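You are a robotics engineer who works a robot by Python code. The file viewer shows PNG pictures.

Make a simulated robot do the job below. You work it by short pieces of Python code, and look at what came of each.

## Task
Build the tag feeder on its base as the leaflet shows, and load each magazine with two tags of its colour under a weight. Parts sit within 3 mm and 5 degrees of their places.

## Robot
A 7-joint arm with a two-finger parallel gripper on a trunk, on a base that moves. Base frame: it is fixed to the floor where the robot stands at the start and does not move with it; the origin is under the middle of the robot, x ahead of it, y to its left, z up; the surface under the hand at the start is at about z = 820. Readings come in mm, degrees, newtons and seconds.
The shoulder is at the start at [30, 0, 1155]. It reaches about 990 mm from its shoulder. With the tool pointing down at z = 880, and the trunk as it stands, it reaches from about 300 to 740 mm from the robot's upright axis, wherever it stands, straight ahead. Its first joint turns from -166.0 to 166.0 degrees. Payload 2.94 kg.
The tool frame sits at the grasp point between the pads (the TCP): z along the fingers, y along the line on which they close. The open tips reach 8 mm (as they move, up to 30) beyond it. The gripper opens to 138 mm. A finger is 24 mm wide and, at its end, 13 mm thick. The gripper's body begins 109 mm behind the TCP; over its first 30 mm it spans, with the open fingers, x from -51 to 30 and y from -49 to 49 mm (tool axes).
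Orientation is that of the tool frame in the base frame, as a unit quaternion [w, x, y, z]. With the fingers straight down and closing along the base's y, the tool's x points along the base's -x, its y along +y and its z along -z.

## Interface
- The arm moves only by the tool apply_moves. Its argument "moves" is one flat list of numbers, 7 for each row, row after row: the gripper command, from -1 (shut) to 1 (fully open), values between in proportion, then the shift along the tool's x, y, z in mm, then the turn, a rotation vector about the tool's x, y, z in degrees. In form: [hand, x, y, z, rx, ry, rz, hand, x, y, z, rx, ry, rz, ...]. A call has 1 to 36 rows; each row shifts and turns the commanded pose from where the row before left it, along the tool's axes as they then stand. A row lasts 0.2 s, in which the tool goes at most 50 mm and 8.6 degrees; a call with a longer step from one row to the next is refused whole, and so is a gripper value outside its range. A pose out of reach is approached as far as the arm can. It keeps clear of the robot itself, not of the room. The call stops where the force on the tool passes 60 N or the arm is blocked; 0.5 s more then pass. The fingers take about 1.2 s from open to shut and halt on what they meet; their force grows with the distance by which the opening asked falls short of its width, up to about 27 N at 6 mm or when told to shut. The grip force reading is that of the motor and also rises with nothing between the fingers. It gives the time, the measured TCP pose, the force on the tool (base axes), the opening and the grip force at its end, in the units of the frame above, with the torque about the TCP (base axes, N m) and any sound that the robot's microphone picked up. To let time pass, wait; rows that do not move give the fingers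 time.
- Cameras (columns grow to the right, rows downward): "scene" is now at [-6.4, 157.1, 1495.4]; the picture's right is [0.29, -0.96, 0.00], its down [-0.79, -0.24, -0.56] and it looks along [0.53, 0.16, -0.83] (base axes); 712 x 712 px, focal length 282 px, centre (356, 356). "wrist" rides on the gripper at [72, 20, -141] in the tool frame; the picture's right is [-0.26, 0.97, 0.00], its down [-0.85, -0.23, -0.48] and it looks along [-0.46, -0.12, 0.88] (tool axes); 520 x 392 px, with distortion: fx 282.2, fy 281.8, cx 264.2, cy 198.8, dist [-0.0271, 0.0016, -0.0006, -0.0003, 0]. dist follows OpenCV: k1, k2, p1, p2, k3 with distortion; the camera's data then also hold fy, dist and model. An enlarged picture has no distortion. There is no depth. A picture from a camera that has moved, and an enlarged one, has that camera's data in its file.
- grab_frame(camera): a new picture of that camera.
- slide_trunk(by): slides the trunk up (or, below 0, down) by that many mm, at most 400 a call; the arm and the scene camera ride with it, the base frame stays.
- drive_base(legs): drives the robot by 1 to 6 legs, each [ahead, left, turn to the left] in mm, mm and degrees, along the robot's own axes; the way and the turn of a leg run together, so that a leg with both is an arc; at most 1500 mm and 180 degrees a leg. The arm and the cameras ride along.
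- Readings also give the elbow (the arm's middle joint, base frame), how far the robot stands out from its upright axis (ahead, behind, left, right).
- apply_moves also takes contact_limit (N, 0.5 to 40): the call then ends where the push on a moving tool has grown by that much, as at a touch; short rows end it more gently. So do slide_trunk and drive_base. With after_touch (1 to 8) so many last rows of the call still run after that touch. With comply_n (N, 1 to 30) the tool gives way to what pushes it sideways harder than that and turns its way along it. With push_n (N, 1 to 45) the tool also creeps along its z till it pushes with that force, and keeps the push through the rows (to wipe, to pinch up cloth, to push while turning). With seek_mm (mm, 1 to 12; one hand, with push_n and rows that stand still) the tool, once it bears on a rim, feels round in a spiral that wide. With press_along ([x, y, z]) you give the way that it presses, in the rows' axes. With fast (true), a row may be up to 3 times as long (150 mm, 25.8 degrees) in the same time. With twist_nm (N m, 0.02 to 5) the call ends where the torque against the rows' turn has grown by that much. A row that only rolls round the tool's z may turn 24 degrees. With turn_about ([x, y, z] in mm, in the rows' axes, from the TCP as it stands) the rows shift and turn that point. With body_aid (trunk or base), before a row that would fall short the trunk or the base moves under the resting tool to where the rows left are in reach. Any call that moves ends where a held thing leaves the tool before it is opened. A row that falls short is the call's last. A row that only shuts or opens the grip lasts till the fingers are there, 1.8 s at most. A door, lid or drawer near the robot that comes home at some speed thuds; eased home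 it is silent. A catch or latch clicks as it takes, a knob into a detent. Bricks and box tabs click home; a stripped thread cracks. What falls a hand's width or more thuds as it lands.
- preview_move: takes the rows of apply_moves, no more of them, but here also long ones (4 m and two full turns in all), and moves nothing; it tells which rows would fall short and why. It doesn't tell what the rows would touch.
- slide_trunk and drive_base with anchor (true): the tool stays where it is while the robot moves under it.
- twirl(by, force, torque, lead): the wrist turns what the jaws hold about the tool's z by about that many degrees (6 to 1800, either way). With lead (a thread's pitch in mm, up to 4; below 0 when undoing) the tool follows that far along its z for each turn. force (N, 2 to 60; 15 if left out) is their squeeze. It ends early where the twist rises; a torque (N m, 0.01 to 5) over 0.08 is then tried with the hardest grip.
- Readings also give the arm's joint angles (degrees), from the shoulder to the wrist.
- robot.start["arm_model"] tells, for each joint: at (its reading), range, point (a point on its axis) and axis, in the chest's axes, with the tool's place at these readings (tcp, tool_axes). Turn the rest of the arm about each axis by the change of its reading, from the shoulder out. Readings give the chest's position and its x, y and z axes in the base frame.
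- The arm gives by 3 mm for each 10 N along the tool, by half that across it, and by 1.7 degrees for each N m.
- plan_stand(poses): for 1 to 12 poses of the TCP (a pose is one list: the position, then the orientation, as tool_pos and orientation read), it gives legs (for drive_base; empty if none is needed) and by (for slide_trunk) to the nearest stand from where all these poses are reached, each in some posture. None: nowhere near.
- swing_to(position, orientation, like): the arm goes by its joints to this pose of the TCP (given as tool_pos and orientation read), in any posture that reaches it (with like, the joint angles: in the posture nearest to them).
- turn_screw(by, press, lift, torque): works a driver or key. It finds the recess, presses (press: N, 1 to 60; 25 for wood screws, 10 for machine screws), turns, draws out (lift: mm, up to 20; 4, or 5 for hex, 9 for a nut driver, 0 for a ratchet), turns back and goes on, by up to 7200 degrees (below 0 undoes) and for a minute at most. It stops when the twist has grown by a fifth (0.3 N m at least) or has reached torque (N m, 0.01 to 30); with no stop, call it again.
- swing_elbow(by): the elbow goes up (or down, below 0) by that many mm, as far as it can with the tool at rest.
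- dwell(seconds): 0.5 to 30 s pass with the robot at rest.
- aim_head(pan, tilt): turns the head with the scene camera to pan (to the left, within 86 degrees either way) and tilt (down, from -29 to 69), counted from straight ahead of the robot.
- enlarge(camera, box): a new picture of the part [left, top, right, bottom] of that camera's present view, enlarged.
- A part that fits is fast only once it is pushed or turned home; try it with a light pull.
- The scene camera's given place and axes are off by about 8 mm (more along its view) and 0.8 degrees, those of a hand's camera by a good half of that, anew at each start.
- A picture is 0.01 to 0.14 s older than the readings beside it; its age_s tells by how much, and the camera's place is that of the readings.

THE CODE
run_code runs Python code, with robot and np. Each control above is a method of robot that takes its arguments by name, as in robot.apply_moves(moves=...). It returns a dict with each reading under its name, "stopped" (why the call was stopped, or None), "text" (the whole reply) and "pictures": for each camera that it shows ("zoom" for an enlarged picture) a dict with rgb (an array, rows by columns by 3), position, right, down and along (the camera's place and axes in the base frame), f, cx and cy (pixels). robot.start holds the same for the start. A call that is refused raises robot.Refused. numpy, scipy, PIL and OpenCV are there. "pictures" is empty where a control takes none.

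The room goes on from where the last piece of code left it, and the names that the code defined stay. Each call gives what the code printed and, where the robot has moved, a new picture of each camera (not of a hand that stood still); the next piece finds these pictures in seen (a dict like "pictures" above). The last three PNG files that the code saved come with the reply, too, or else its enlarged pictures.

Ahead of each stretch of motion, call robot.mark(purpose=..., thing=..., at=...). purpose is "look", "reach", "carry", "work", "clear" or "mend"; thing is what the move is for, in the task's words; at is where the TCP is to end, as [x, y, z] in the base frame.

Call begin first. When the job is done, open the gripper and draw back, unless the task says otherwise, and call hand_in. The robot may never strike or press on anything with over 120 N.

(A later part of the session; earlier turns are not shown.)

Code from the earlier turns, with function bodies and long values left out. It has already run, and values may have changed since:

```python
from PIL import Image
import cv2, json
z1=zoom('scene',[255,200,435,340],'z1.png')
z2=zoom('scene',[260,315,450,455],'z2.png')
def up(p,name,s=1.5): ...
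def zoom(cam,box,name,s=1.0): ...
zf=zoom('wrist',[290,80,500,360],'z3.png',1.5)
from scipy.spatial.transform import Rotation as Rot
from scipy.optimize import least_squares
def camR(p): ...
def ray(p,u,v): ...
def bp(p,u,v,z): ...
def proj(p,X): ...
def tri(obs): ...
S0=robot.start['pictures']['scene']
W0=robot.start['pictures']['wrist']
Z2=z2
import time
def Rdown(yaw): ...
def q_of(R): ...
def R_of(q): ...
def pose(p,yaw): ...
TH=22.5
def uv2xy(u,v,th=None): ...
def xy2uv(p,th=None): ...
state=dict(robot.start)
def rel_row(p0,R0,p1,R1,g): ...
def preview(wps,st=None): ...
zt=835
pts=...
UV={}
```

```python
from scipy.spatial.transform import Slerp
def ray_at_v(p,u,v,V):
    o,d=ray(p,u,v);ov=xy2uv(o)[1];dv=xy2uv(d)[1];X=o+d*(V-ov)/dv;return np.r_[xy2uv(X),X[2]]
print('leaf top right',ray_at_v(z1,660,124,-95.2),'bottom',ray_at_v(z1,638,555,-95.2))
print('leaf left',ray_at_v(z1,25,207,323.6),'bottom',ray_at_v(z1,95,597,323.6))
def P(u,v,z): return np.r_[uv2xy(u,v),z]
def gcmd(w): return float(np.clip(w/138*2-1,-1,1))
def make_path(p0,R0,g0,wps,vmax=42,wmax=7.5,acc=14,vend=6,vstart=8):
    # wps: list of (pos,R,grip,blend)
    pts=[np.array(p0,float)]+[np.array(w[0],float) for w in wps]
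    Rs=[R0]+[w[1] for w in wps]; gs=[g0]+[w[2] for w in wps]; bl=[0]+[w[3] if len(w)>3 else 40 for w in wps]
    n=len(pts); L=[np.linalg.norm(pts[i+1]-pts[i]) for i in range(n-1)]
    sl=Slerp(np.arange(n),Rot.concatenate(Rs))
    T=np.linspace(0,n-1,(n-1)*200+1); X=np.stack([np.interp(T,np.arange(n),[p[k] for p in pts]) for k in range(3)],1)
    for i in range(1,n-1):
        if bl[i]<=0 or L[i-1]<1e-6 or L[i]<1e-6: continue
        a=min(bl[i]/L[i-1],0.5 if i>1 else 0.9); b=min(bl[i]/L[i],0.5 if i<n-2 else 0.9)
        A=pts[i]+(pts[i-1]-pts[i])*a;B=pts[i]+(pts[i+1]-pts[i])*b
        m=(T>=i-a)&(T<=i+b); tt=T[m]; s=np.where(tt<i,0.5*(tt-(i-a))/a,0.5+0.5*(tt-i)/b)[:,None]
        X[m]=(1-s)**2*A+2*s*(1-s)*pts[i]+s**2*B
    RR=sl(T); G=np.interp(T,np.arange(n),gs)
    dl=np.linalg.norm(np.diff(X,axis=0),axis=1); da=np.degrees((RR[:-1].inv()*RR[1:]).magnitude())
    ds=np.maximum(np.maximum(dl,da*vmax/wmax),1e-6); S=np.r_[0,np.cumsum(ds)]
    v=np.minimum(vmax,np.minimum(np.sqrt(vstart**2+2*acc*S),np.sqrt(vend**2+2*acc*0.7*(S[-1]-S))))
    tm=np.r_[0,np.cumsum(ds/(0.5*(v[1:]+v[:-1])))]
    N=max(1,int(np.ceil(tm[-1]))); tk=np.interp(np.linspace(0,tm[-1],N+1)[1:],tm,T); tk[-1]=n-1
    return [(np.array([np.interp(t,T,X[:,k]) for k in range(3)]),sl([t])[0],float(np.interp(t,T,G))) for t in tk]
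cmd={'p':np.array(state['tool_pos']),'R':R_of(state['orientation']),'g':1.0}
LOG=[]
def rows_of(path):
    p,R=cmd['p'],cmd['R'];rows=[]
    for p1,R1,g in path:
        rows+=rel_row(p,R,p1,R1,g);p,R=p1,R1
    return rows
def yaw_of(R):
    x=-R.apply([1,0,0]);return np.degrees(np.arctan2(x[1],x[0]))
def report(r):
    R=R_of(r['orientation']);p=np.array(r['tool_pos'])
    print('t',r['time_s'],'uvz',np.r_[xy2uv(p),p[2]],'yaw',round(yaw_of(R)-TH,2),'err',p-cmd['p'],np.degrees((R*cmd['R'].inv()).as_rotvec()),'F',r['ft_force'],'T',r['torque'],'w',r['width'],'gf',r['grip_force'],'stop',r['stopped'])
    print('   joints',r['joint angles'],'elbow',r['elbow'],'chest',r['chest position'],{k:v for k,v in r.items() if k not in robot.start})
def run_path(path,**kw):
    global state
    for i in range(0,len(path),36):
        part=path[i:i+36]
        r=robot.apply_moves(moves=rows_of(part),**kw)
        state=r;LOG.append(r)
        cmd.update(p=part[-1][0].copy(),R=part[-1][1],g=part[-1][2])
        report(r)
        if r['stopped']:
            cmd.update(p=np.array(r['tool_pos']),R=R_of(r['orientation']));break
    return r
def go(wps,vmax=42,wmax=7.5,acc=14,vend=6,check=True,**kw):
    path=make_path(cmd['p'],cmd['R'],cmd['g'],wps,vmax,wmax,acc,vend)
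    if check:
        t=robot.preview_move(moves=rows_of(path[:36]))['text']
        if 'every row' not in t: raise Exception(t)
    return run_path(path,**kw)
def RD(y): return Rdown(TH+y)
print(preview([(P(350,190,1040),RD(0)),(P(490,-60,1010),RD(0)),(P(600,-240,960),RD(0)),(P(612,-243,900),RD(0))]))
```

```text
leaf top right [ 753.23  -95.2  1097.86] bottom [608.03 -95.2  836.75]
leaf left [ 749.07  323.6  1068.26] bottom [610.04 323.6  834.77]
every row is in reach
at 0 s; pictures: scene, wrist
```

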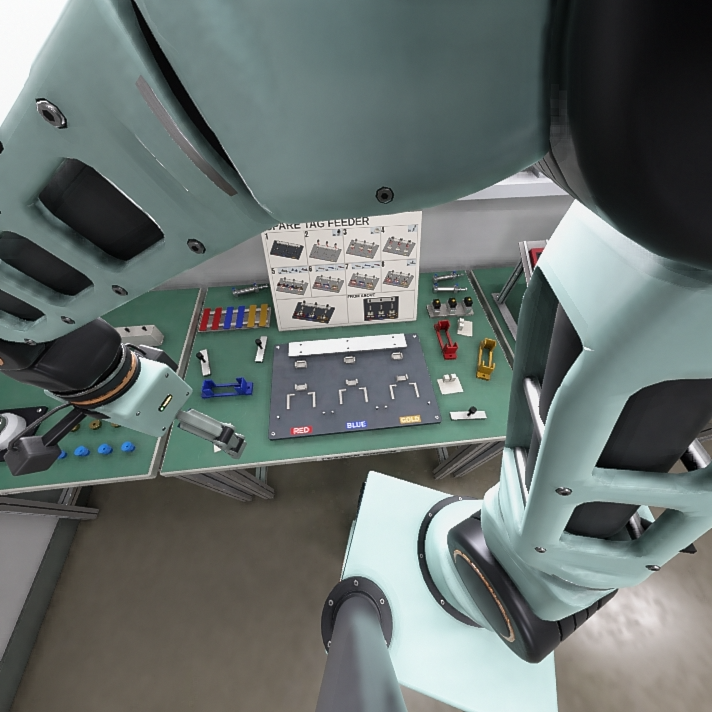

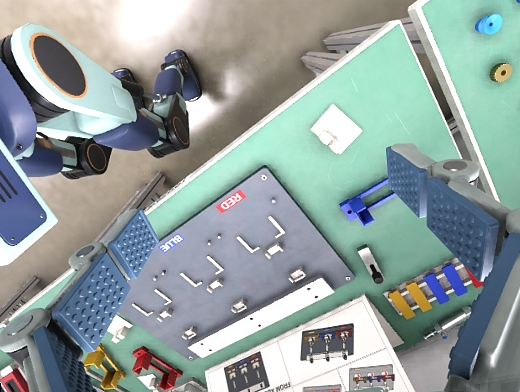

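```python
def mosaic(cam,box=None,s=4):
    W,H=(520,392) if cam=='wrist' else (712,712)
    base=robot.grab_frame(camera=cam)['pictures'][cam]
    if box is None: box=[0,0,W,H]
    tw,th=W/s,H/s
    nx=int(np.ceil((box[2]-box[0])/(tw*0.94)-1e-6));ny=int(np.ceil((box[3]-box[1])/(th*0.94)-1e-6))
    xs=np.linspace(box[0],max(box[0],box[2]-tw),nx);ys=np.linspace(box[1],max(box[1],box[3]-th),ny)
    f=base['f']*s;cx=(base['cx']-box[0])*s;cy=(base['cy']-box[1])*s
    OW,OH=int((box[2]-box[0])*s),int((box[3]-box[1])*s)
    acc=np.zeros((OH,OW,3),np.float32);wt=np.zeros((OH,OW),np.float32)
    for y in ys:
        for x in xs:
            x=min(x,W-tw);y=min(y,H-th)
            t=robot.enlarge(camera=cam,box=[float(x),float(y),float(x+tw),float(y+th)])['pictures']['zoom']
            k=f/t['f'];ky=f/t.get('fy',t['f'])
            M=np.array([[k,0,cx-k*t['cx']],[0,ky,cy-ky*t['cy']]])
            h,w=t['rgb'].shape[:2]
            ww=np.minimum.outer(np.minimum(np.arange(h),np.arange(h)[::-1]),np.minimum(np.arange(w),np.arange(w)[::-1])).astype(np.float32).clip(0,12)
            a=cv2.warpAffine(t['rgb'].astype(np.float32),M,(OW,OH),flags=cv2.INTER_CUBIC,borderMode=cv2.BORDER_REPLICATE);b=cv2.warpAffine(ww,M,(OW,OH))
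            acc+=a*b[...,None];wt+=b
    out={k:base[k] for k in('position','right','down','along')}
    out.update(rgb=(acc/np.maximum(wt,1e-6)[...,None]).clip(0,255).astype(np.uint8),f=f,cx=cx,cy=cy,cam=cam,tp=np.array(state['tool_pos']),tR=R_of(state['orientation']),width=state['width'])
    return out
t=robot.enlarge(camera='wrist',box=[100,100,230,198])['pictures']['zoom'];print({k:v for k,v in t.items() if k!='rgb'},t['rgb'].shape)
t=robot.enlarge(camera='wrist',box=[0,0,520,392])['pictures']['zoom'];print({k:v for k,v in t.items() if k!='rgb'},t['rgb'].shape)
t=robot.enlarge(camera='scene',box=[0,0,712,712])['pictures']['zoom'];print({k:v for k,v in t.items() if k!='rgb'},t['rgb'].shape)
t=robot.enlarge(camera='scene',box=[356,356,534,534])['pictures']['zoom'];print({k:v for k,v in t.items() if k!='rgb'},t['rgb'].shape)
t0=time.time()
V={}
V['s0']=mosaic('scene',[170,250,520,470],6);print(time.time()-t0)
V['w0']=mosaic('wrist',None,4);print(time.time()-t0)
Image.fromarray(V['s0']['rgb']).save('a.png');Image.fromarray(V['w0']['rgb']).save('b.png')
```

```text
{'position': array([ -12.9,  447.4, 1220.2]), 'right': array([ 0.26,  0.97, -0.  ]), 'down': array([ 0.85, -0.23,  0.48]), 'along': array([ 0.46, -0.13, -0.88]), 'f': 1112.9, 'cx': 654.8, 'cy': 394.4, 'age_s': 0.029} (392, 520, 3)
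{'position': array([ -12.9,  447.4, 1220.2]), 'right': array([ 0.26,  0.97, -0.  ]), 'down': array([ 0.85, -0.23,  0.48]), 'along': array([ 0.46, -0.13, -0.88]), 'f': 271.5, 'cx': 263.2, 'cy': 198.1, 'age_s': 0.029} (392, 520, 3)
{'position': array([  -6.4,  157.1, 1495.4]), 'right': array([ 0.29, -0.96,  0.  ]), 'down': array([-0.79, -0.24, -0.56]), 'along': array([ 0.53,  0.16, -0.83]), 'f': 281.9, 'cx': 356.0, 'cy': 356.0, 'age_s': 0.037} (712, 712, 3)
{'position': array([  -6.4,  157.1, 1495.4]), 'right': array([ 0.29, -0.96,  0.  ]), 'down': array([-0.79, -0.24, -0.56]), 'along': array([ 0.53,  0.16, -0.83]), 'f': 1127.6, 'cx': 0.0, 'cy': 0.0, 'age_s': 0.037} (712, 712, 3)
17.803568840026855
63.13155436515808
at 0 s; pictures: none, as the robot has not moved
```

View /workdir/runs/start0/a.png

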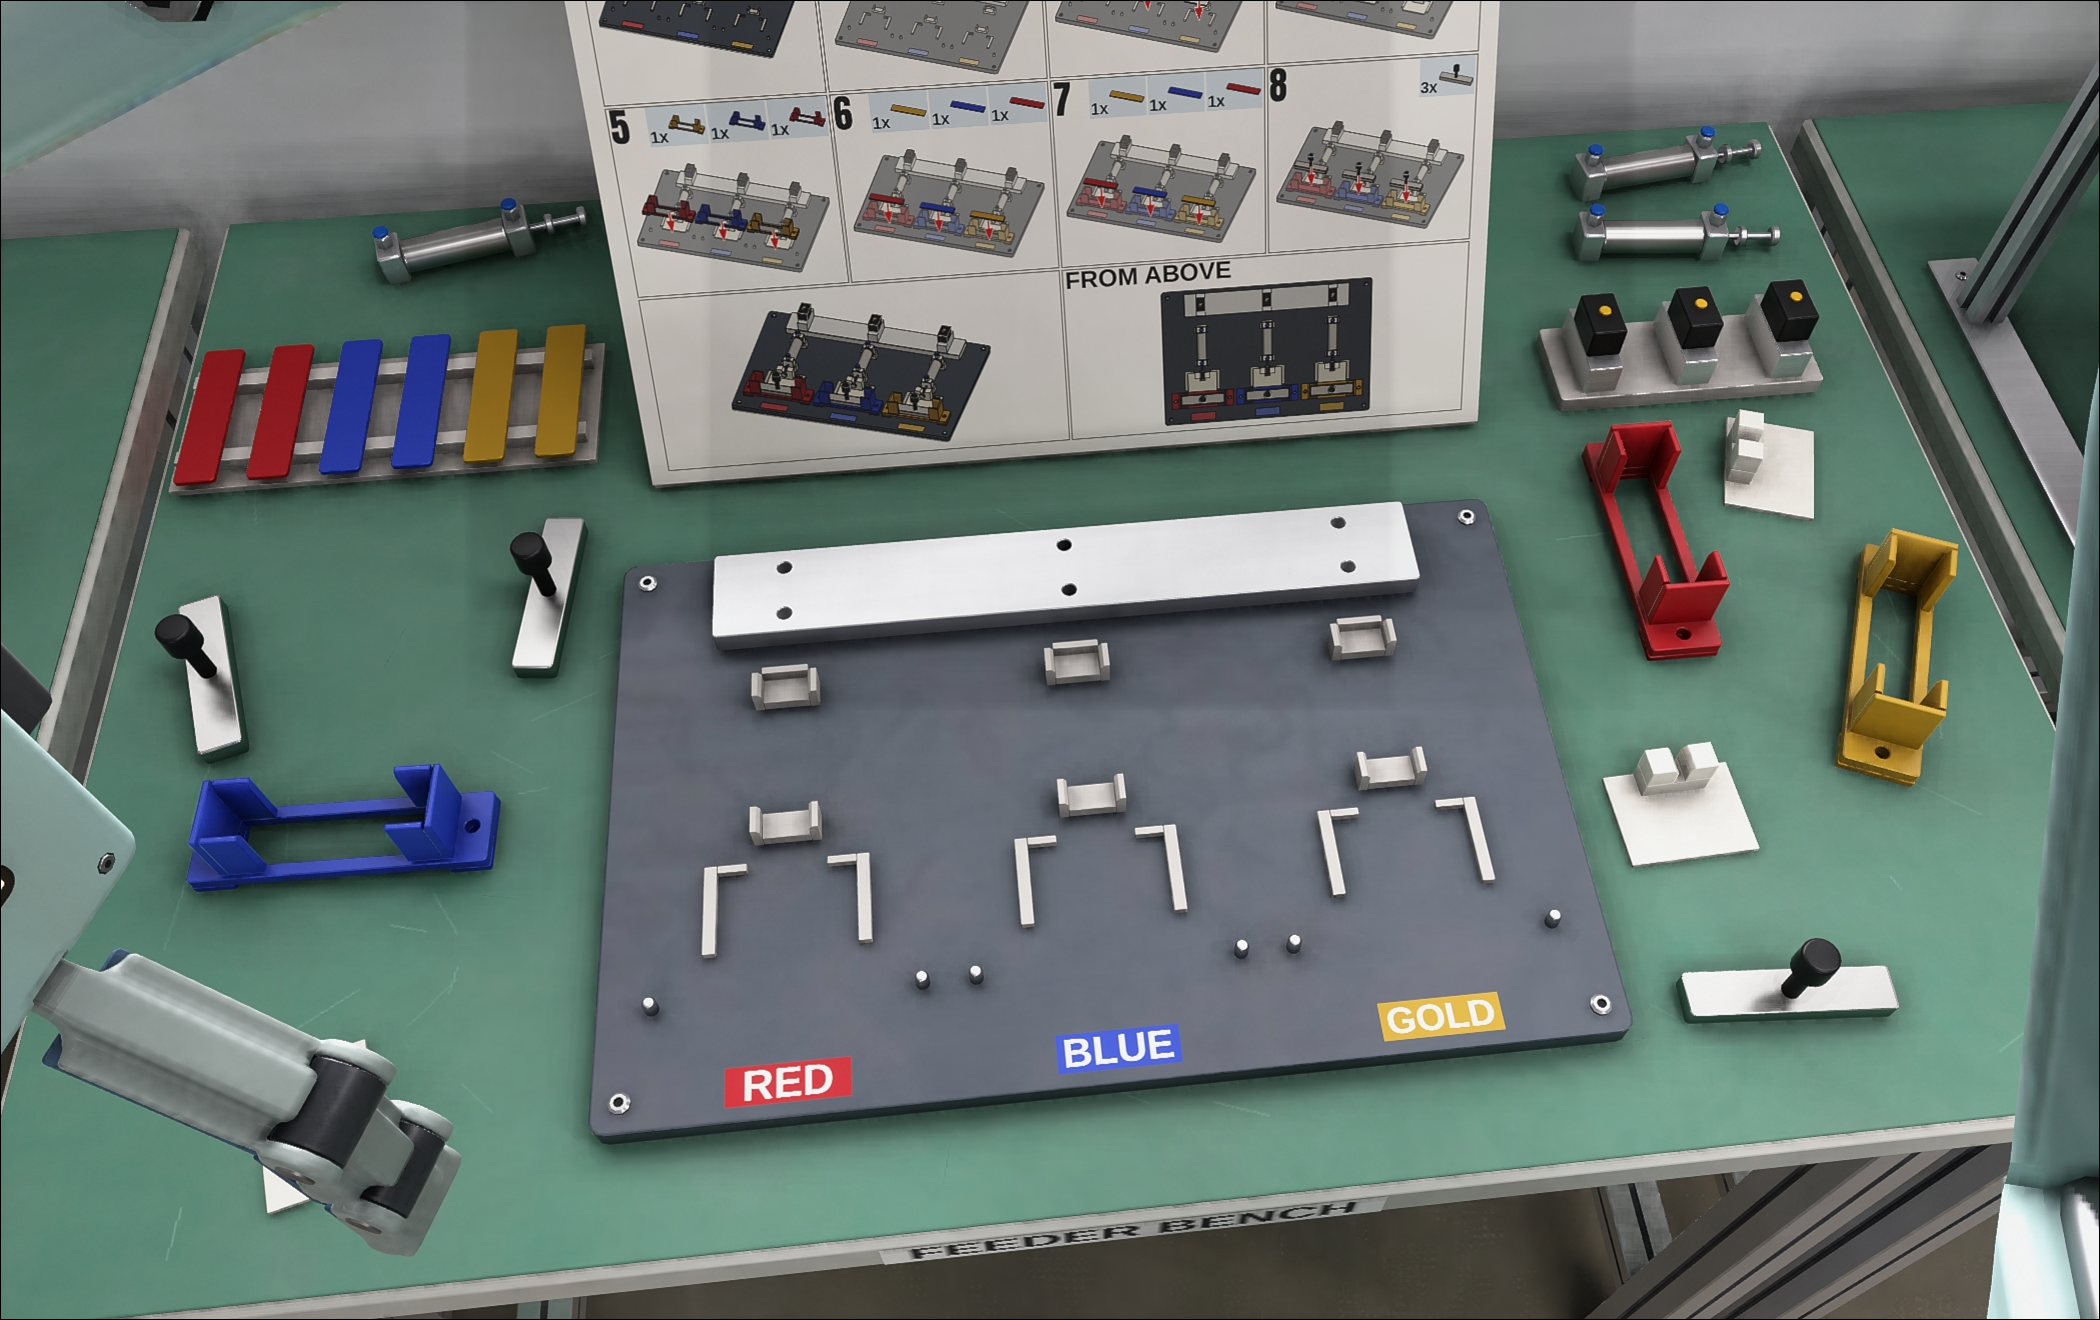

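View /workdir/runs/start0/b.png

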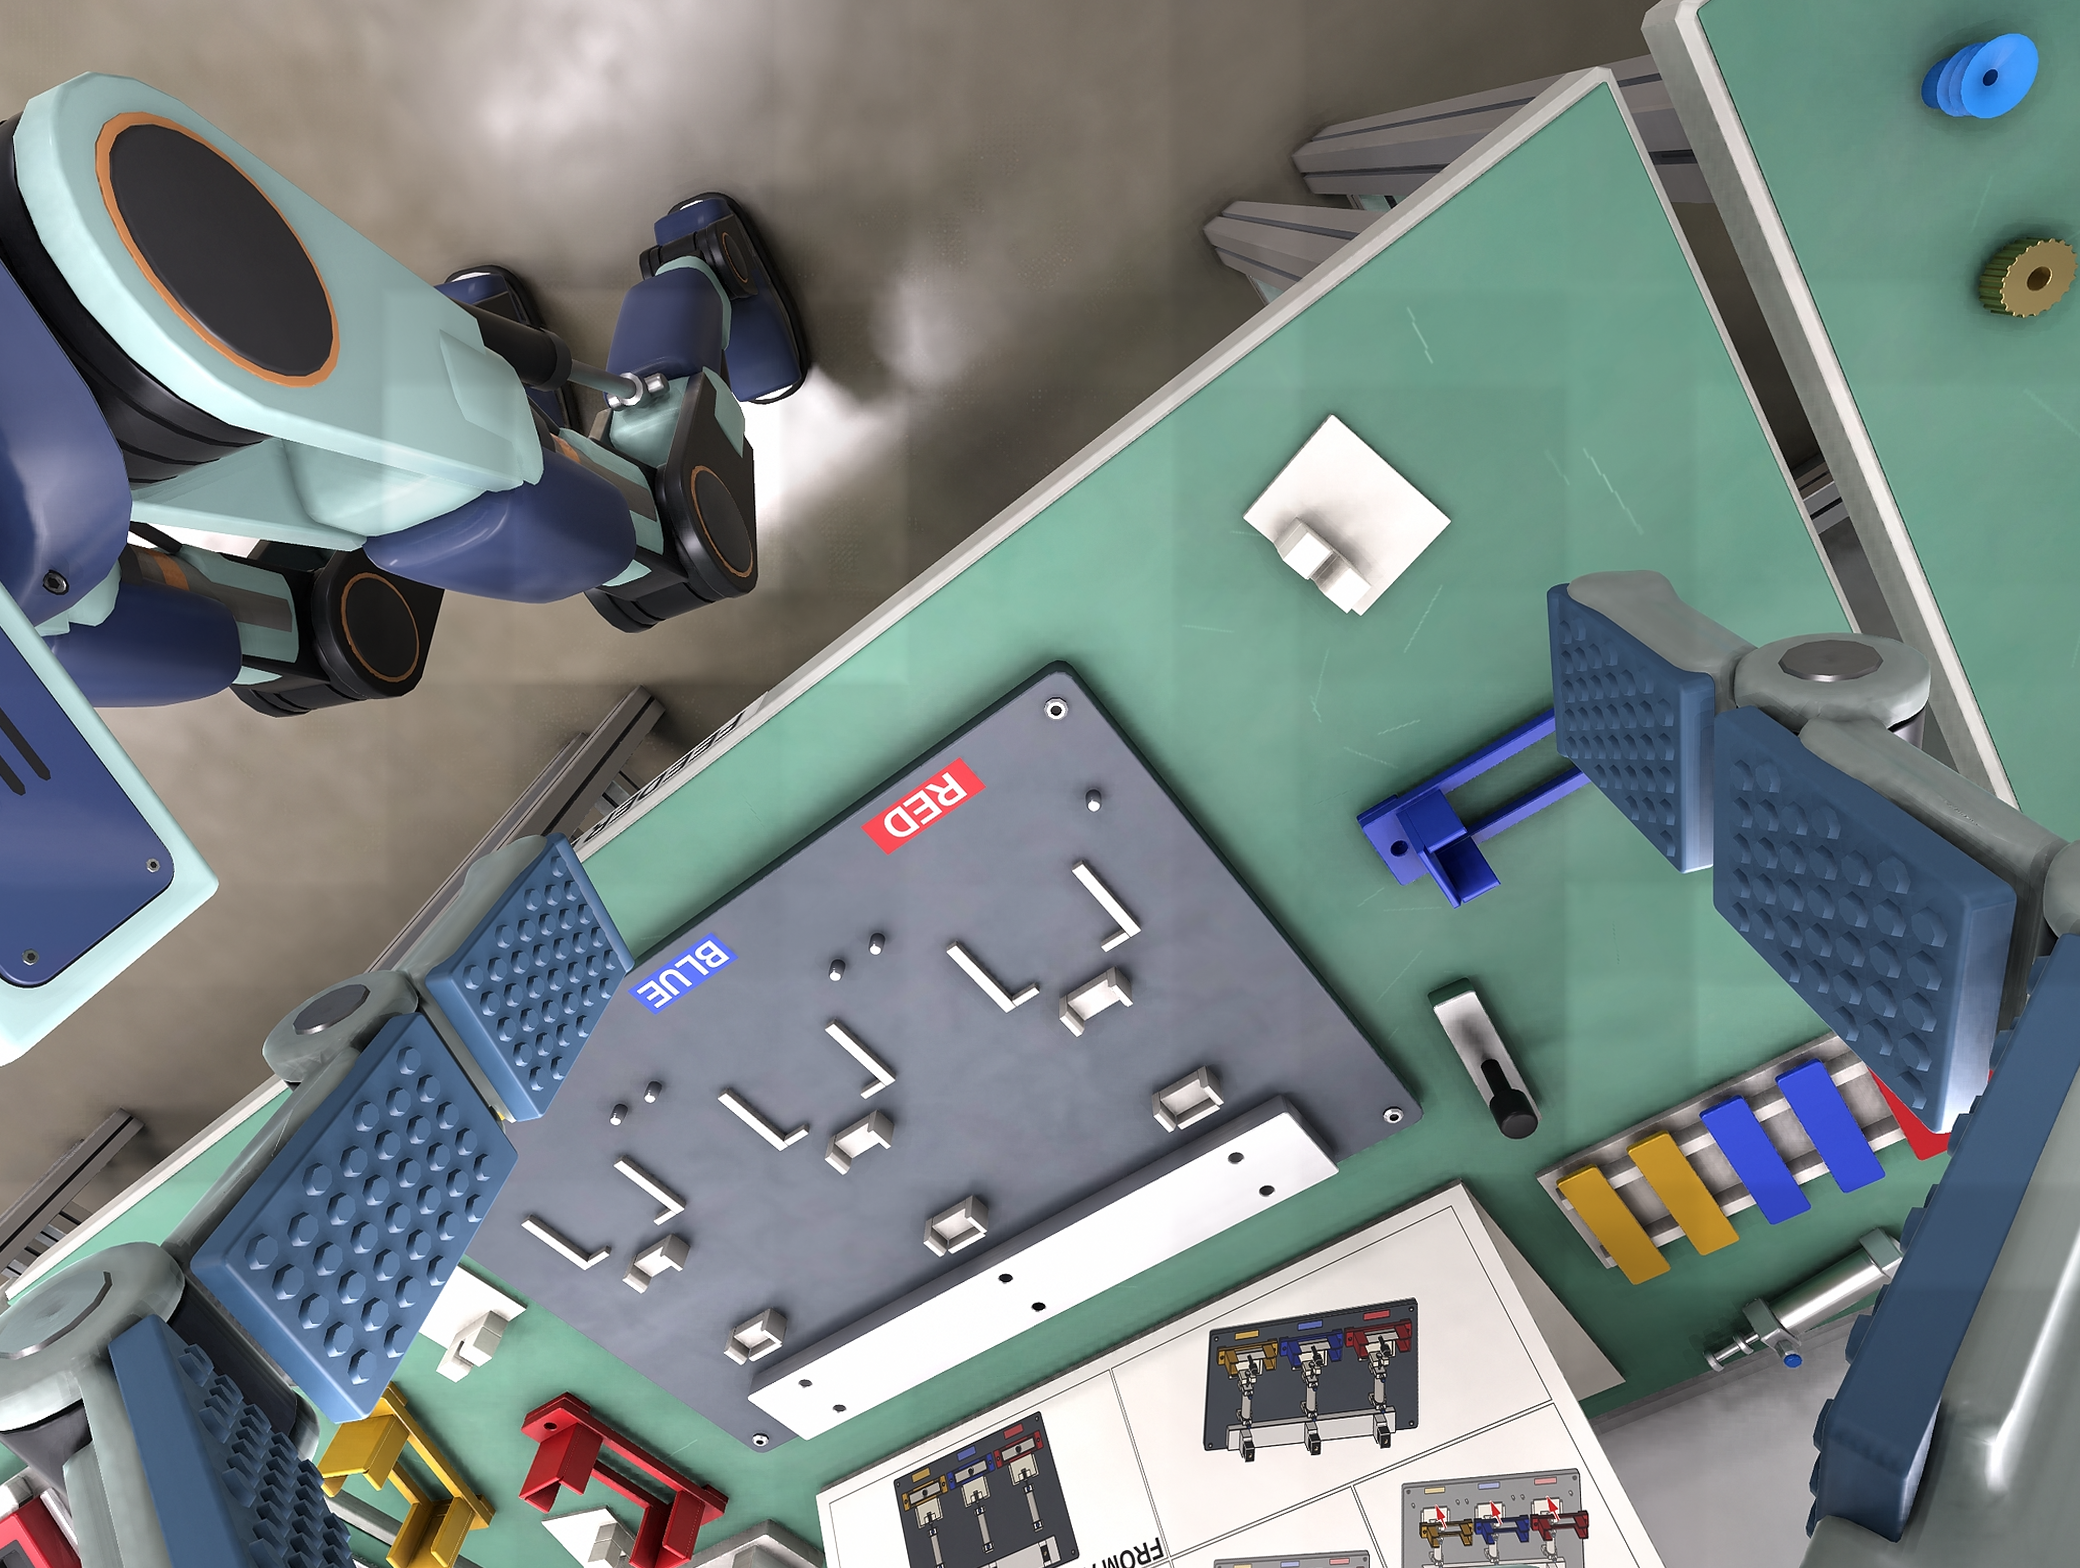

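```python
robot.mark(purpose='reach',thing='valve',at=[float(x) for x in P(611,-243,905)])
r=go([(P(400,150,990),RD(0),1.0)])
V['w1']=mosaic('wrist',None,4)
Image.fromarray(V['w1']['rgb']).save('b.png')
```

```text
t 2.5 uvz [399.92 148.89 991.1 ] yaw -0.01 err [ 0.35 -1.06  1.1 ] [-0.07 -0.25 -0.01] F [-0.3, -0.2, 0.7] T [0.01, -0.02, -0.01] w 138.2 gf 0.2 stop None
   joints [-7.7, 22.0, 44.6, 119.1, -21.4, 46.8, 42.6] elbow [183.2, 46.1, 1478.6] chest [-0.8, -0.1, 1154.9] {"joints allow a turn about the tool's z of": [150.0, -250.0]}
at 2 s; pictures: scene, wrist
```

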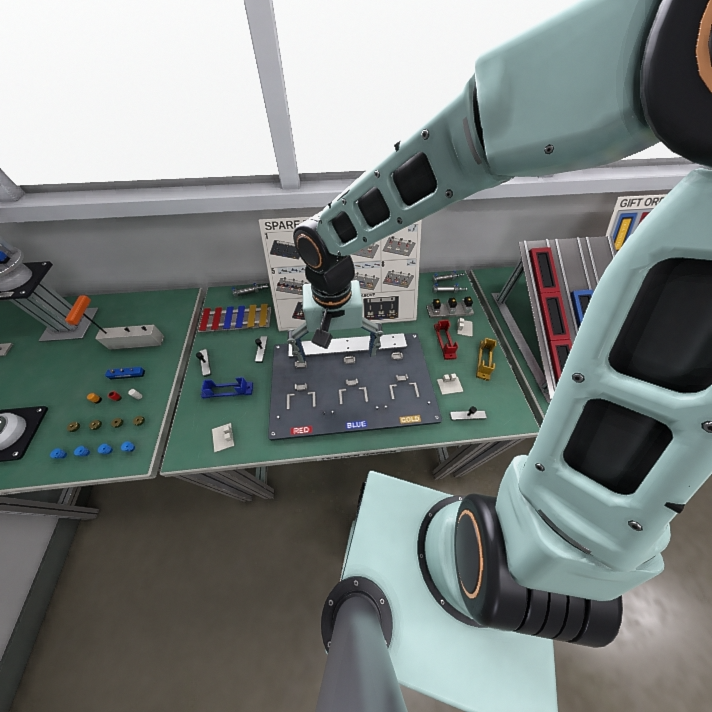

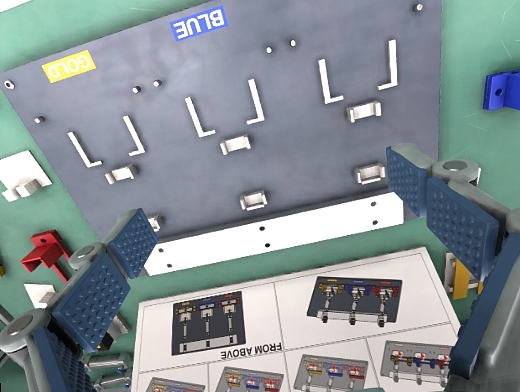

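View /workdir/runs/start0/b.png

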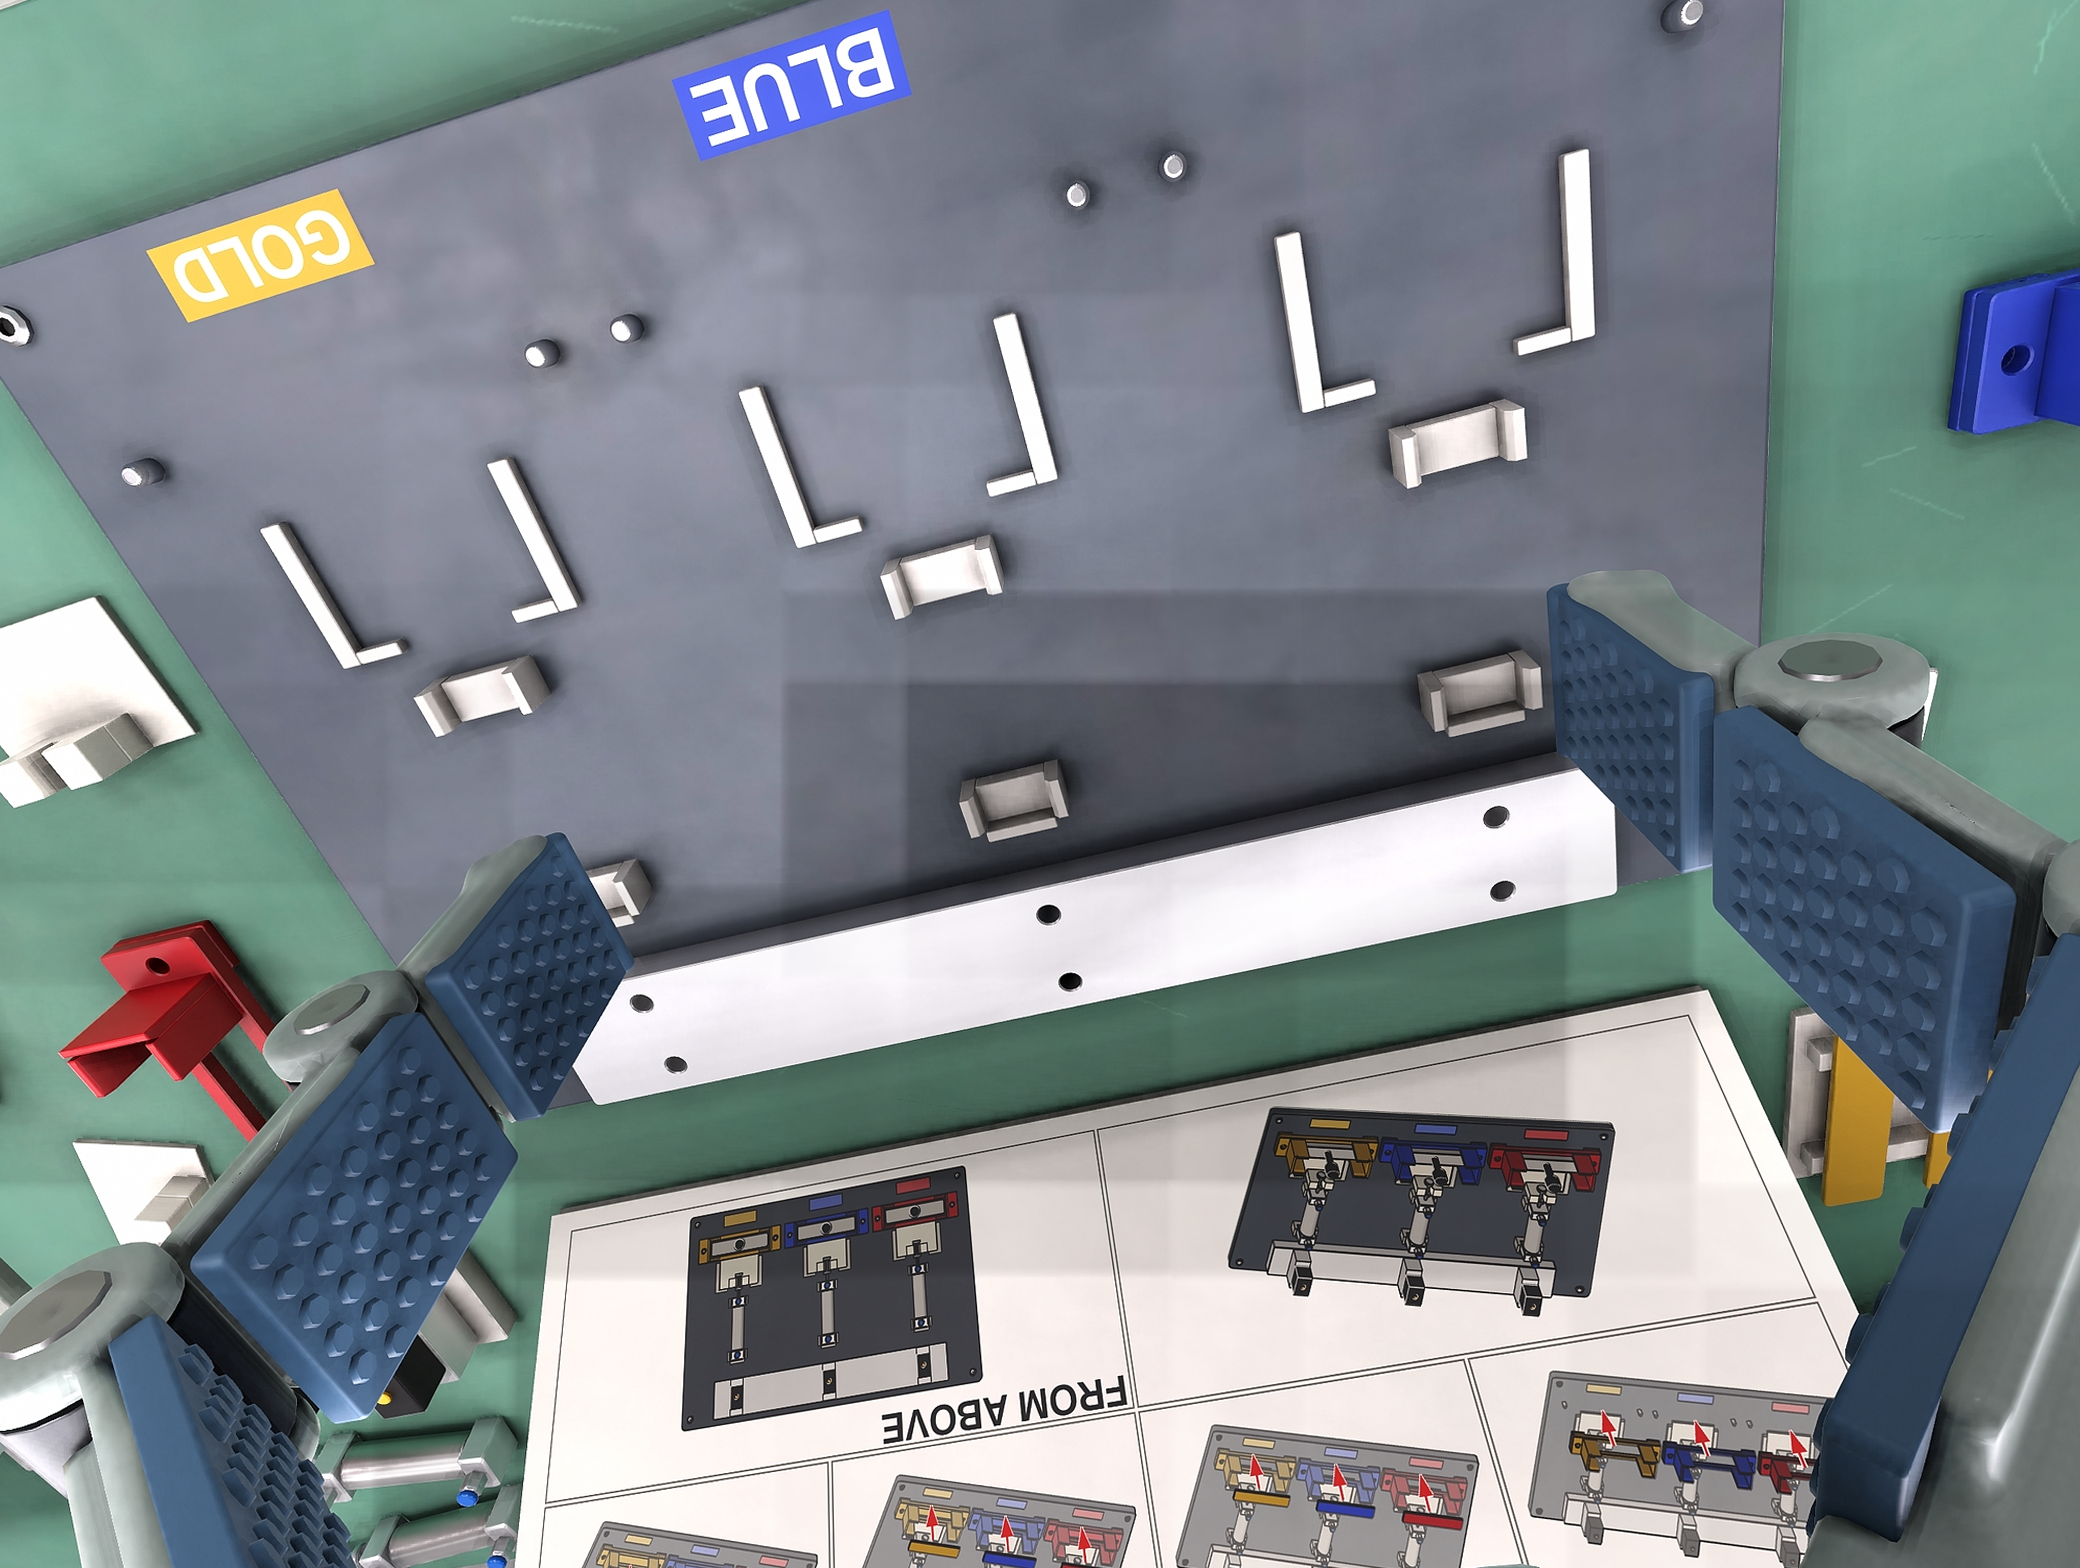

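```python
for k in('w0','w1'):
    p=V[k];print(p['tR'].inv().apply(p['position']-p['tp']),np.degrees((p['tR'].inv()*Rot.from_matrix(camR(p))).as_rotvec()))
def gray(k): 
    if 'gray' not in V[k]: V[k]['gray']=cv2.cvtColor(V[k]['rgb'],cv2.COLOR_RGB2GRAY).astype(np.float32)
    return V[k]['gray']
def blob(k,u,v,r,dark=True,frac=0.5,ch=None):
    g=gray(k) if ch is None else ch(V[k]['rgb'].astype(np.float32))
    x0,y0=max(0,int(u-r)),max(0,int(v-r));a=g[y0:int(v+r)+1,x0:int(u+r)+1]
    a=cv2.resize(a,None,fx=4,fy=4,interpolation=cv2.INTER_CUBIC)
    c=a[int((v-y0)*4)-6:int((v-y0)*4)+7,int((u-x0)*4)-6:int((u-x0)*4)+7].mean()
    b=np.median(np.r_[a[0],a[-1],a[:,0],a[:,-1]]);t=b+(c-b)*frac
    m=((a<t) if dark else (a>t)).astype(np.uint8)
    n,l=cv2.connectedComponents(m);m=(l==l[int((v-y0)*4),int((u-x0)*4)]).astype(np.uint8)
    cs,_=cv2.findContours(m,cv2.RETR_EXTERNAL,cv2.CHAIN_APPROX_NONE);h=cv2.convexHull(max(cs,key=len));M=cv2.moments(h)
    return (x0+(M['m10']/M['m00']+.5)/4,y0+(M['m01']/M['m00']+.5)/4)
def corner(k,u,v,r=6,ch=None):
    g=gray(k) if ch is None else np.ascontiguousarray(ch(V[k]['rgb'].astype(np.float32)))
    c=cv2.cornerSubPix(g,np.array([[[u-.5,v-.5]]],np.float32),(r,r),(-1,-1),(3,40,0.01))[0,0]+.5
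    return (float(c[0]),float(c[1])) if np.hypot(c[0]-u,c[1]-v)<3.5 else (u,v)
OBS={}
def add(k,d,kind=None,r=16):
    for n,(u,v) in d.items():
        if kind=='dark': a=blob(k,u,v,r,True)
        elif kind=='bright': a=blob(k,u,v,r,False,0.7)
        elif kind=='corner': a=corner(k,u,v)
        else: a=(u,v)
        if np.hypot(a[0]-u,a[1]-v)>3: print('moved',k,n,(u,v),a)
        OBS[(k,n)]=a
add('s0',dict(hRf=(784,567),hRn=(784,612),hBf=(1064,545),hBn=(1069,589),hGf=(1338,522),hGn=(1348,566)),'dark',13)
add('w0',dict(hRn=(1235,1157),hRf=(1267,1190),hBn=(1005,1278),hBf=(1038,1306),hGn=(804,1382),hGf=(839,1408)),'dark',13)
add('w1',dict(hRn=(1496,816),hRf=(1502,890),hBn=(1048,914),hBf=(1070,981),hGn=(641,1003),hGf=(675,1064)),'dark',20)
add('s0',dict(p1=(649,1003),p2=(921,976),p3=(975,971),p4=(1241,945),p5=(1294,940),p6=(1553,915)),'bright',12)
add('w0',dict(p1=(1094,803),p2=(876,947),p3=(835,973),p4=(650,1096),p5=(616,1119)),'bright',12)
add('w1',dict(p2=(1174,165),p3=(1076,194),p4=(622,328),p5=(535,354),p6=(133,474)),'bright',20)
add('s0',dict(bTL=(1056,1035),bTR=(1178,1024),bBR=(1182,1061),bBL=(1059,1073),rTL=(725,1068),rTR=(851,1056),rBR=(852,1095),rBL=(725,1107),gTL=(1378,1003),gTR=(1497,992),gBR=(1505,1028),gBL=(1385,1040)))
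add('w1',dict(bTL=(911,95),bTR=(701,160),bBR=(672,79),bBL=(889,10),gTL=(375,263),gTR=(189,322),gBR=(146,251),gBL=(339,189)))
add('w0',dict(bTL=(737,957),bTR=(655,1014),bBR=(629,990),rTL=(985,784),rTR=(890,854),rBR=(862,827),rBL=(962,758)))
add('s0',dict(sFL=(618,1102),sBL=(647,583),sBR=(1466,516),sFR=(1601,1003)),'dark',7)
add('w0',dict(sFL=(1056,710),sBL=(1393,1115),sBR=(760,1440)),'dark',7)
add('s0',dict(lfL=(668,470),lfM=(1070,439),lfR=(1462,409),lfC=(1061,269)))
add('w0',dict(lfL=(1452,1205),lfM=(1113,1369),lfR=(828,1505)))
add('w1',dict(lfL=(1690,1015),lfM=(1096,1130),lfR=(571,1231),lfC=(1137,1409)))
def sheet(k,pts,name,r=30,z=4,cols=8):
    ims=[]
    for n,(u,v) in pts.items():
        M=np.array([[z,0,(r-u+.5)*z-.5],[0,z,(r-v+.5)*z-.5]],float)
        a=cv2.warpAffine(V[k]['rgb'],M,(2*r*z,2*r*z),flags=cv2.INTER_CUBIC)
        cv2.drawMarker(a,(r*z,r*z),(255,0,255),cv2.MARKER_CROSS,14,1);cv2.putText(a,n,(3,14),0,0.5,(255,128,0),1);ims.append(a)
    while len(ims)%cols: ims.append(np.zeros_like(ims[0]))
    Image.fromarray(np.vstack([np.hstack(ims[i:i+cols]) for i in range(0,len(ims),cols)])).save(name)
for k in('s0','w0','w1'): sheet(k,{n:a for (kk,n),a in OBS.items() if kk==k},'c_%s.png'%k,16,4)
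```

```text
[  73.38   19.48 -140.91] [-19.86 -26.23 102.61]
[  72.3    19.57 -142.41] [-19.9  -25.92 102.75]
moved w0 p1 (1094, 803) (1093.8662658062833, 806.072855559901)
moved w0 p3 (835, 973) (835.1301673944687, 976.1780203784571)
moved w1 p4 (622, 328) (620.7196651627188, 331.28698771775913)
moved w1 p6 (133, 474) (131.75795516743793, 476.8818915758571)
at 2 s; pictures: c_s0.png, c_w0.png, c_w1.png
```

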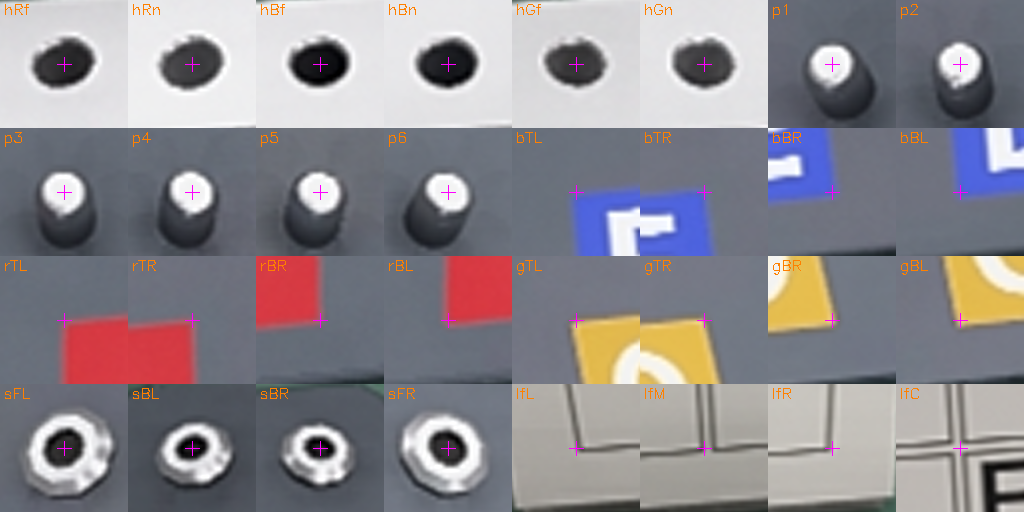

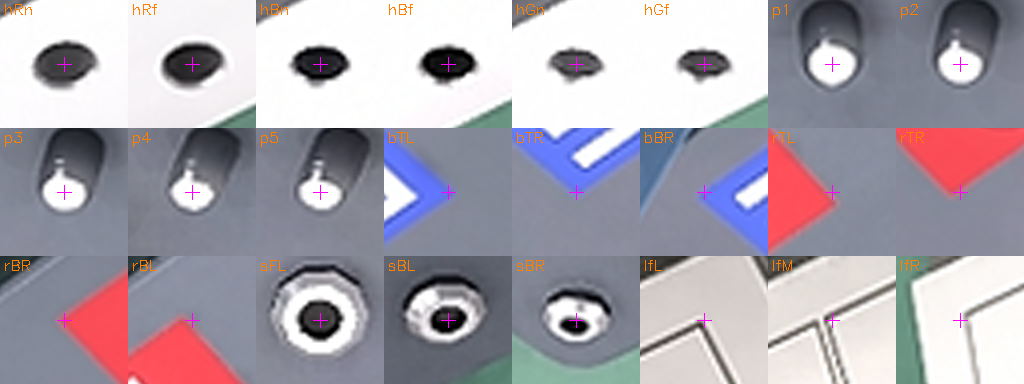

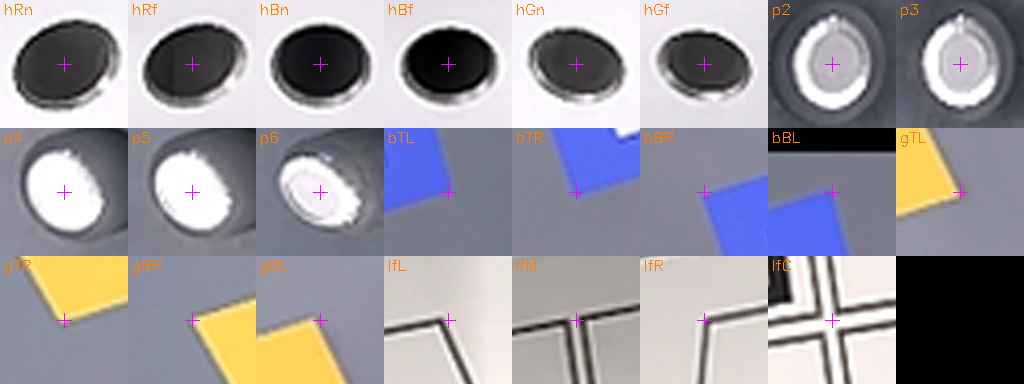

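```python
CAL={'wrist':np.zeros(6),'scene':np.zeros(6)};DV={};PT={};SIG={}
def corr(p,m,d=None):
    # m: mount error in the camera's axes (mm, deg); d: error of this view in base axes
    R=camR(p);pos=np.array(p['position'],float)+R@m[:3];R=R@Rot.from_rotvec(np.radians(m[3:6])).as_matrix()
    if d is not None: pos=pos+d[:3];R=Rot.from_rotvec(np.radians(d[3:])).as_matrix()@R
    q=dict(p);q.update(position=pos,right=R[:,0],down=R[:,1],along=R[:,2]);return q
def C(k): return corr(V[k],CAL[V[k]['cam']],DV.get(k))
def BA(sp=0.3,sr=0.08,extra=None,verbose=True):
    views=sorted({k for k,n in OBS});cnt={}
    for k,n in OBS: cnt[n]=cnt.get(n,0)+1
    names=sorted(n for n in cnt if cnt[n]>=2);ni={n:i for i,n in enumerate(names)}
    X0=np.array([PT[n] if n in PT else tri([(C(k),*OBS[(k,n)]) for k in views if (k,n) in OBS])[0] for n in names])
    per={k:[n for n in names if (k,n) in OBS] for k in views};views=[k for k in views if per[k]]
    uvs={k:np.array([OBS[(k,n)] for n in per[k]]) for k in views};idx={k:[ni[n] for n in per[k]] for k in views}
    sg={k:np.array([SIG.get((k,n),SIG.get(n,0.8)) for n in per[k]])[:,None] for k in views}
    x0=np.r_[CAL['wrist'],CAL['scene'],np.concatenate([DV.get(k,np.zeros(6)) for k in views]),X0.ravel()];nv=len(views)
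    def f(x):
        m={'wrist':x[:6],'scene':x[6:12]};D=x[12:12+6*nv].reshape(-1,6);X=x[12+6*nv:].reshape(-1,3)
        res=[x[:3]/4,x[3:6]/.45,x[6:9]/8,x[9:12]/.8,(D[:,:3]/sp).ravel(),(D[:,3:]/sr).ravel()]
        for i,k in enumerate(views): res.append(((proj(corr(V[k],m[V[k]['cam']],D[i]),X[idx[k]])-uvs[k])/sg[k]).ravel())
        if extra: res.append(extra({n:X[i] for n,i in ni.items()},m))
        return np.concatenate(res)
    s=least_squares(f,x0,loss='soft_l1',f_scale=2.0,x_scale='jac');x=s.x
    CAL['wrist']=x[:6];CAL['scene']=x[6:12]
    for i,k in enumerate(views): DV[k]=x[12+6*i:18+6*i]
    for n,i in ni.items(): PT[n]=x[12+6*nv+3*i:15+6*nv+3*i]
    sd=np.sqrt(np.diag(np.linalg.inv(s.jac.T@s.jac)))
    if verbose:
        print('wrist',CAL['wrist'],'+-',sd[:6],'\nscene',CAL['scene'],'+-',sd[6:12],'cost',round(s.cost,1))
        for k in views:
            e=np.linalg.norm(proj(C(k),[PT[n] for n in per[k]])-uvs[k],axis=1);print(k,DV[k],'rms',e.std().round(2),e.mean().round(2),'worst',per[k][e.argmax()],e.max().round(1))
    return {n:sd[12+6*nv+3*i:15+6*nv+3*i] for n,i in ni.items()}
def U(X): X=np.array(X);return np.r_[xy2uv(X),X[2]]
def level(X,m):
    out=[]
    for grp in (['hRf','hRn','hBf','hBn','hGf','hGn'],['bTL','bTR','bBR','bBL','rTL','rTR','rBR','rBL','gTL','gTR','gBR','gBL'],['sFL','sBL','sBR','sFR']):
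        z=np.array([X[n][2] for n in grp if n in X]);out+=list((z-z.mean())/0.15)
    return np.array(out)
for n in('p1','p2','p3','p4','p5','p6'): SIG[n]=1.5
sd=BA(extra=level)
for n in PT: print(n,U(PT[n]),sd[n])
```

```text
wrist [ 0.66 -0.03  1.04 -0.29  0.15 -0.12] +- [3.24 3.27 3.46 0.14 0.16 0.23] 
scene [-5.48 -6.99 -0.23 -0.28  0.84  0.12] +- [4.12 3.91 4.35 0.2  0.22 0.23] cost 22.4
s0 [ 0.    0.01  0.01 -0.01  0.   -0.01] rms 0.39 0.51 worst rTL 2.2
w0 [ 0.03 -0.03  0.14  0.1   0.01 -0.01] rms 0.44 0.54 worst rTL 1.5
w1 [-0.03  0.02 -0.15 -0.08 -0.05  0.02] rms 0.25 0.32 worst lfR 1.0
bBL [289.35 142.41 841.08] [3.24 3.55 4.03]
bBR [288.94  92.76 841.08] [3.37 3.71 4.03]
bTL [305.11 141.99 841.08] [3.21 3.51 4.03]
bTR [304.74  92.45 841.07] [3.33 3.68 4.03]
gBL [288.83  10.49 841.06] [3.59 4.03 4.03]
gBR [288.49 -39.73 841.12] [3.74 4.25 4.03]
gTL [304.54  10.17 841.07] [3.56 4.   4.03]
gTR [304.34 -39.72 841.05] [3.71 4.21 4.03]
hBf [541.09 116.27 853.64] [2.98 3.14 4.06]
hBn [515.   116.4  853.63] [2.98 3.18 4.06]
hGf [540.92 -16.06 853.64] [3.46 3.68 4.06]
hGn [514.77 -15.87 853.64] [3.45 3.72 4.06]
hRf [541.35 248.24 853.63] [2.59 2.71 4.06]
hRn [515.28 248.33 853.63] [2.6  2.75 4.06]
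lfC [660.01 106.02 916.73] [3.44 3.03 4.21]
lfL [616.11 307.53 841.72] [2.48 2.45 4.19]
lfM [617.08 106.22 840.88] [3.19 3.1  4.21]
lfR [614.75 -95.36 842.79] [3.99 3.97 4.18]
p1 [333.37 304.06 849.05] [2.88 3.01 4.29]
p2 [333.32 194.14 848.51] [3.02 3.28 4.12]
p3 [333.26 172.14 848.54] [3.07 3.35 4.12]
p4 [332.83  62.22 848.77] [3.37 3.74 4.13]
p5 [332.76  40.19 848.77] [3.44 3.83 4.13]
p6 [332.33 -69.97 848.69] [3.79 4.31 4.14]
rBL [290.15 274.49 841.05] [2.96 3.17 4.03]
rBR [289.6  224.66 841.06] [3.06 3.3  4.03]
rTL [304.83 274.45 841.07] [2.93 3.14 4.03]
rTR [305.53 224.86 841.04] [3.02 3.26 4.03]
sBL [546.72 314.23 844.04] [2.57 2.53 4.07]
sBR [546.05 -82.24 844.01] [3.82 3.98 4.07]
sFL [295.32 315.29 844.02] [2.86 3.06 4.07]
at 2 s; pictures: none, as the robot has not moved
```

```python
X,e=tri([(C('s0'),1605,310.5),(C('w1'),384,1398)]);print(U(X),e)
for a in [(1605,310.5),(1701,303),(1795,296)]: print(U(bp(C('s0'),*a,X[2])))
def crop(k,box,name,z=2,grid=0):
    a=V[k]['rgb'][box[1]:box[3],box[0]:box[2]];a=cv2.resize(a,None,fx=z,fy=z,interpolation=cv2.INTER_CUBIC);Image.fromarray(a).save(name)
crop('s0',[1520,260,1850,430],'z1.png',4)
zz=zoom('wrist',[165,285,252,362],'z2.png',2)
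print(preview([(P(560,-110,985),RD(0)),(P(590,-190,965),RD(0))]))
```

```text
[ 643.02 -169.87  877.71] [0.09, 0.09]
[ 642.91 -169.87  877.71]
[ 643.14 -220.33  877.71]
[ 643.13 -270.08  877.71]
every row is in reach
at 2 s; pictures: scene, wrist, z1.png, z2.png
```

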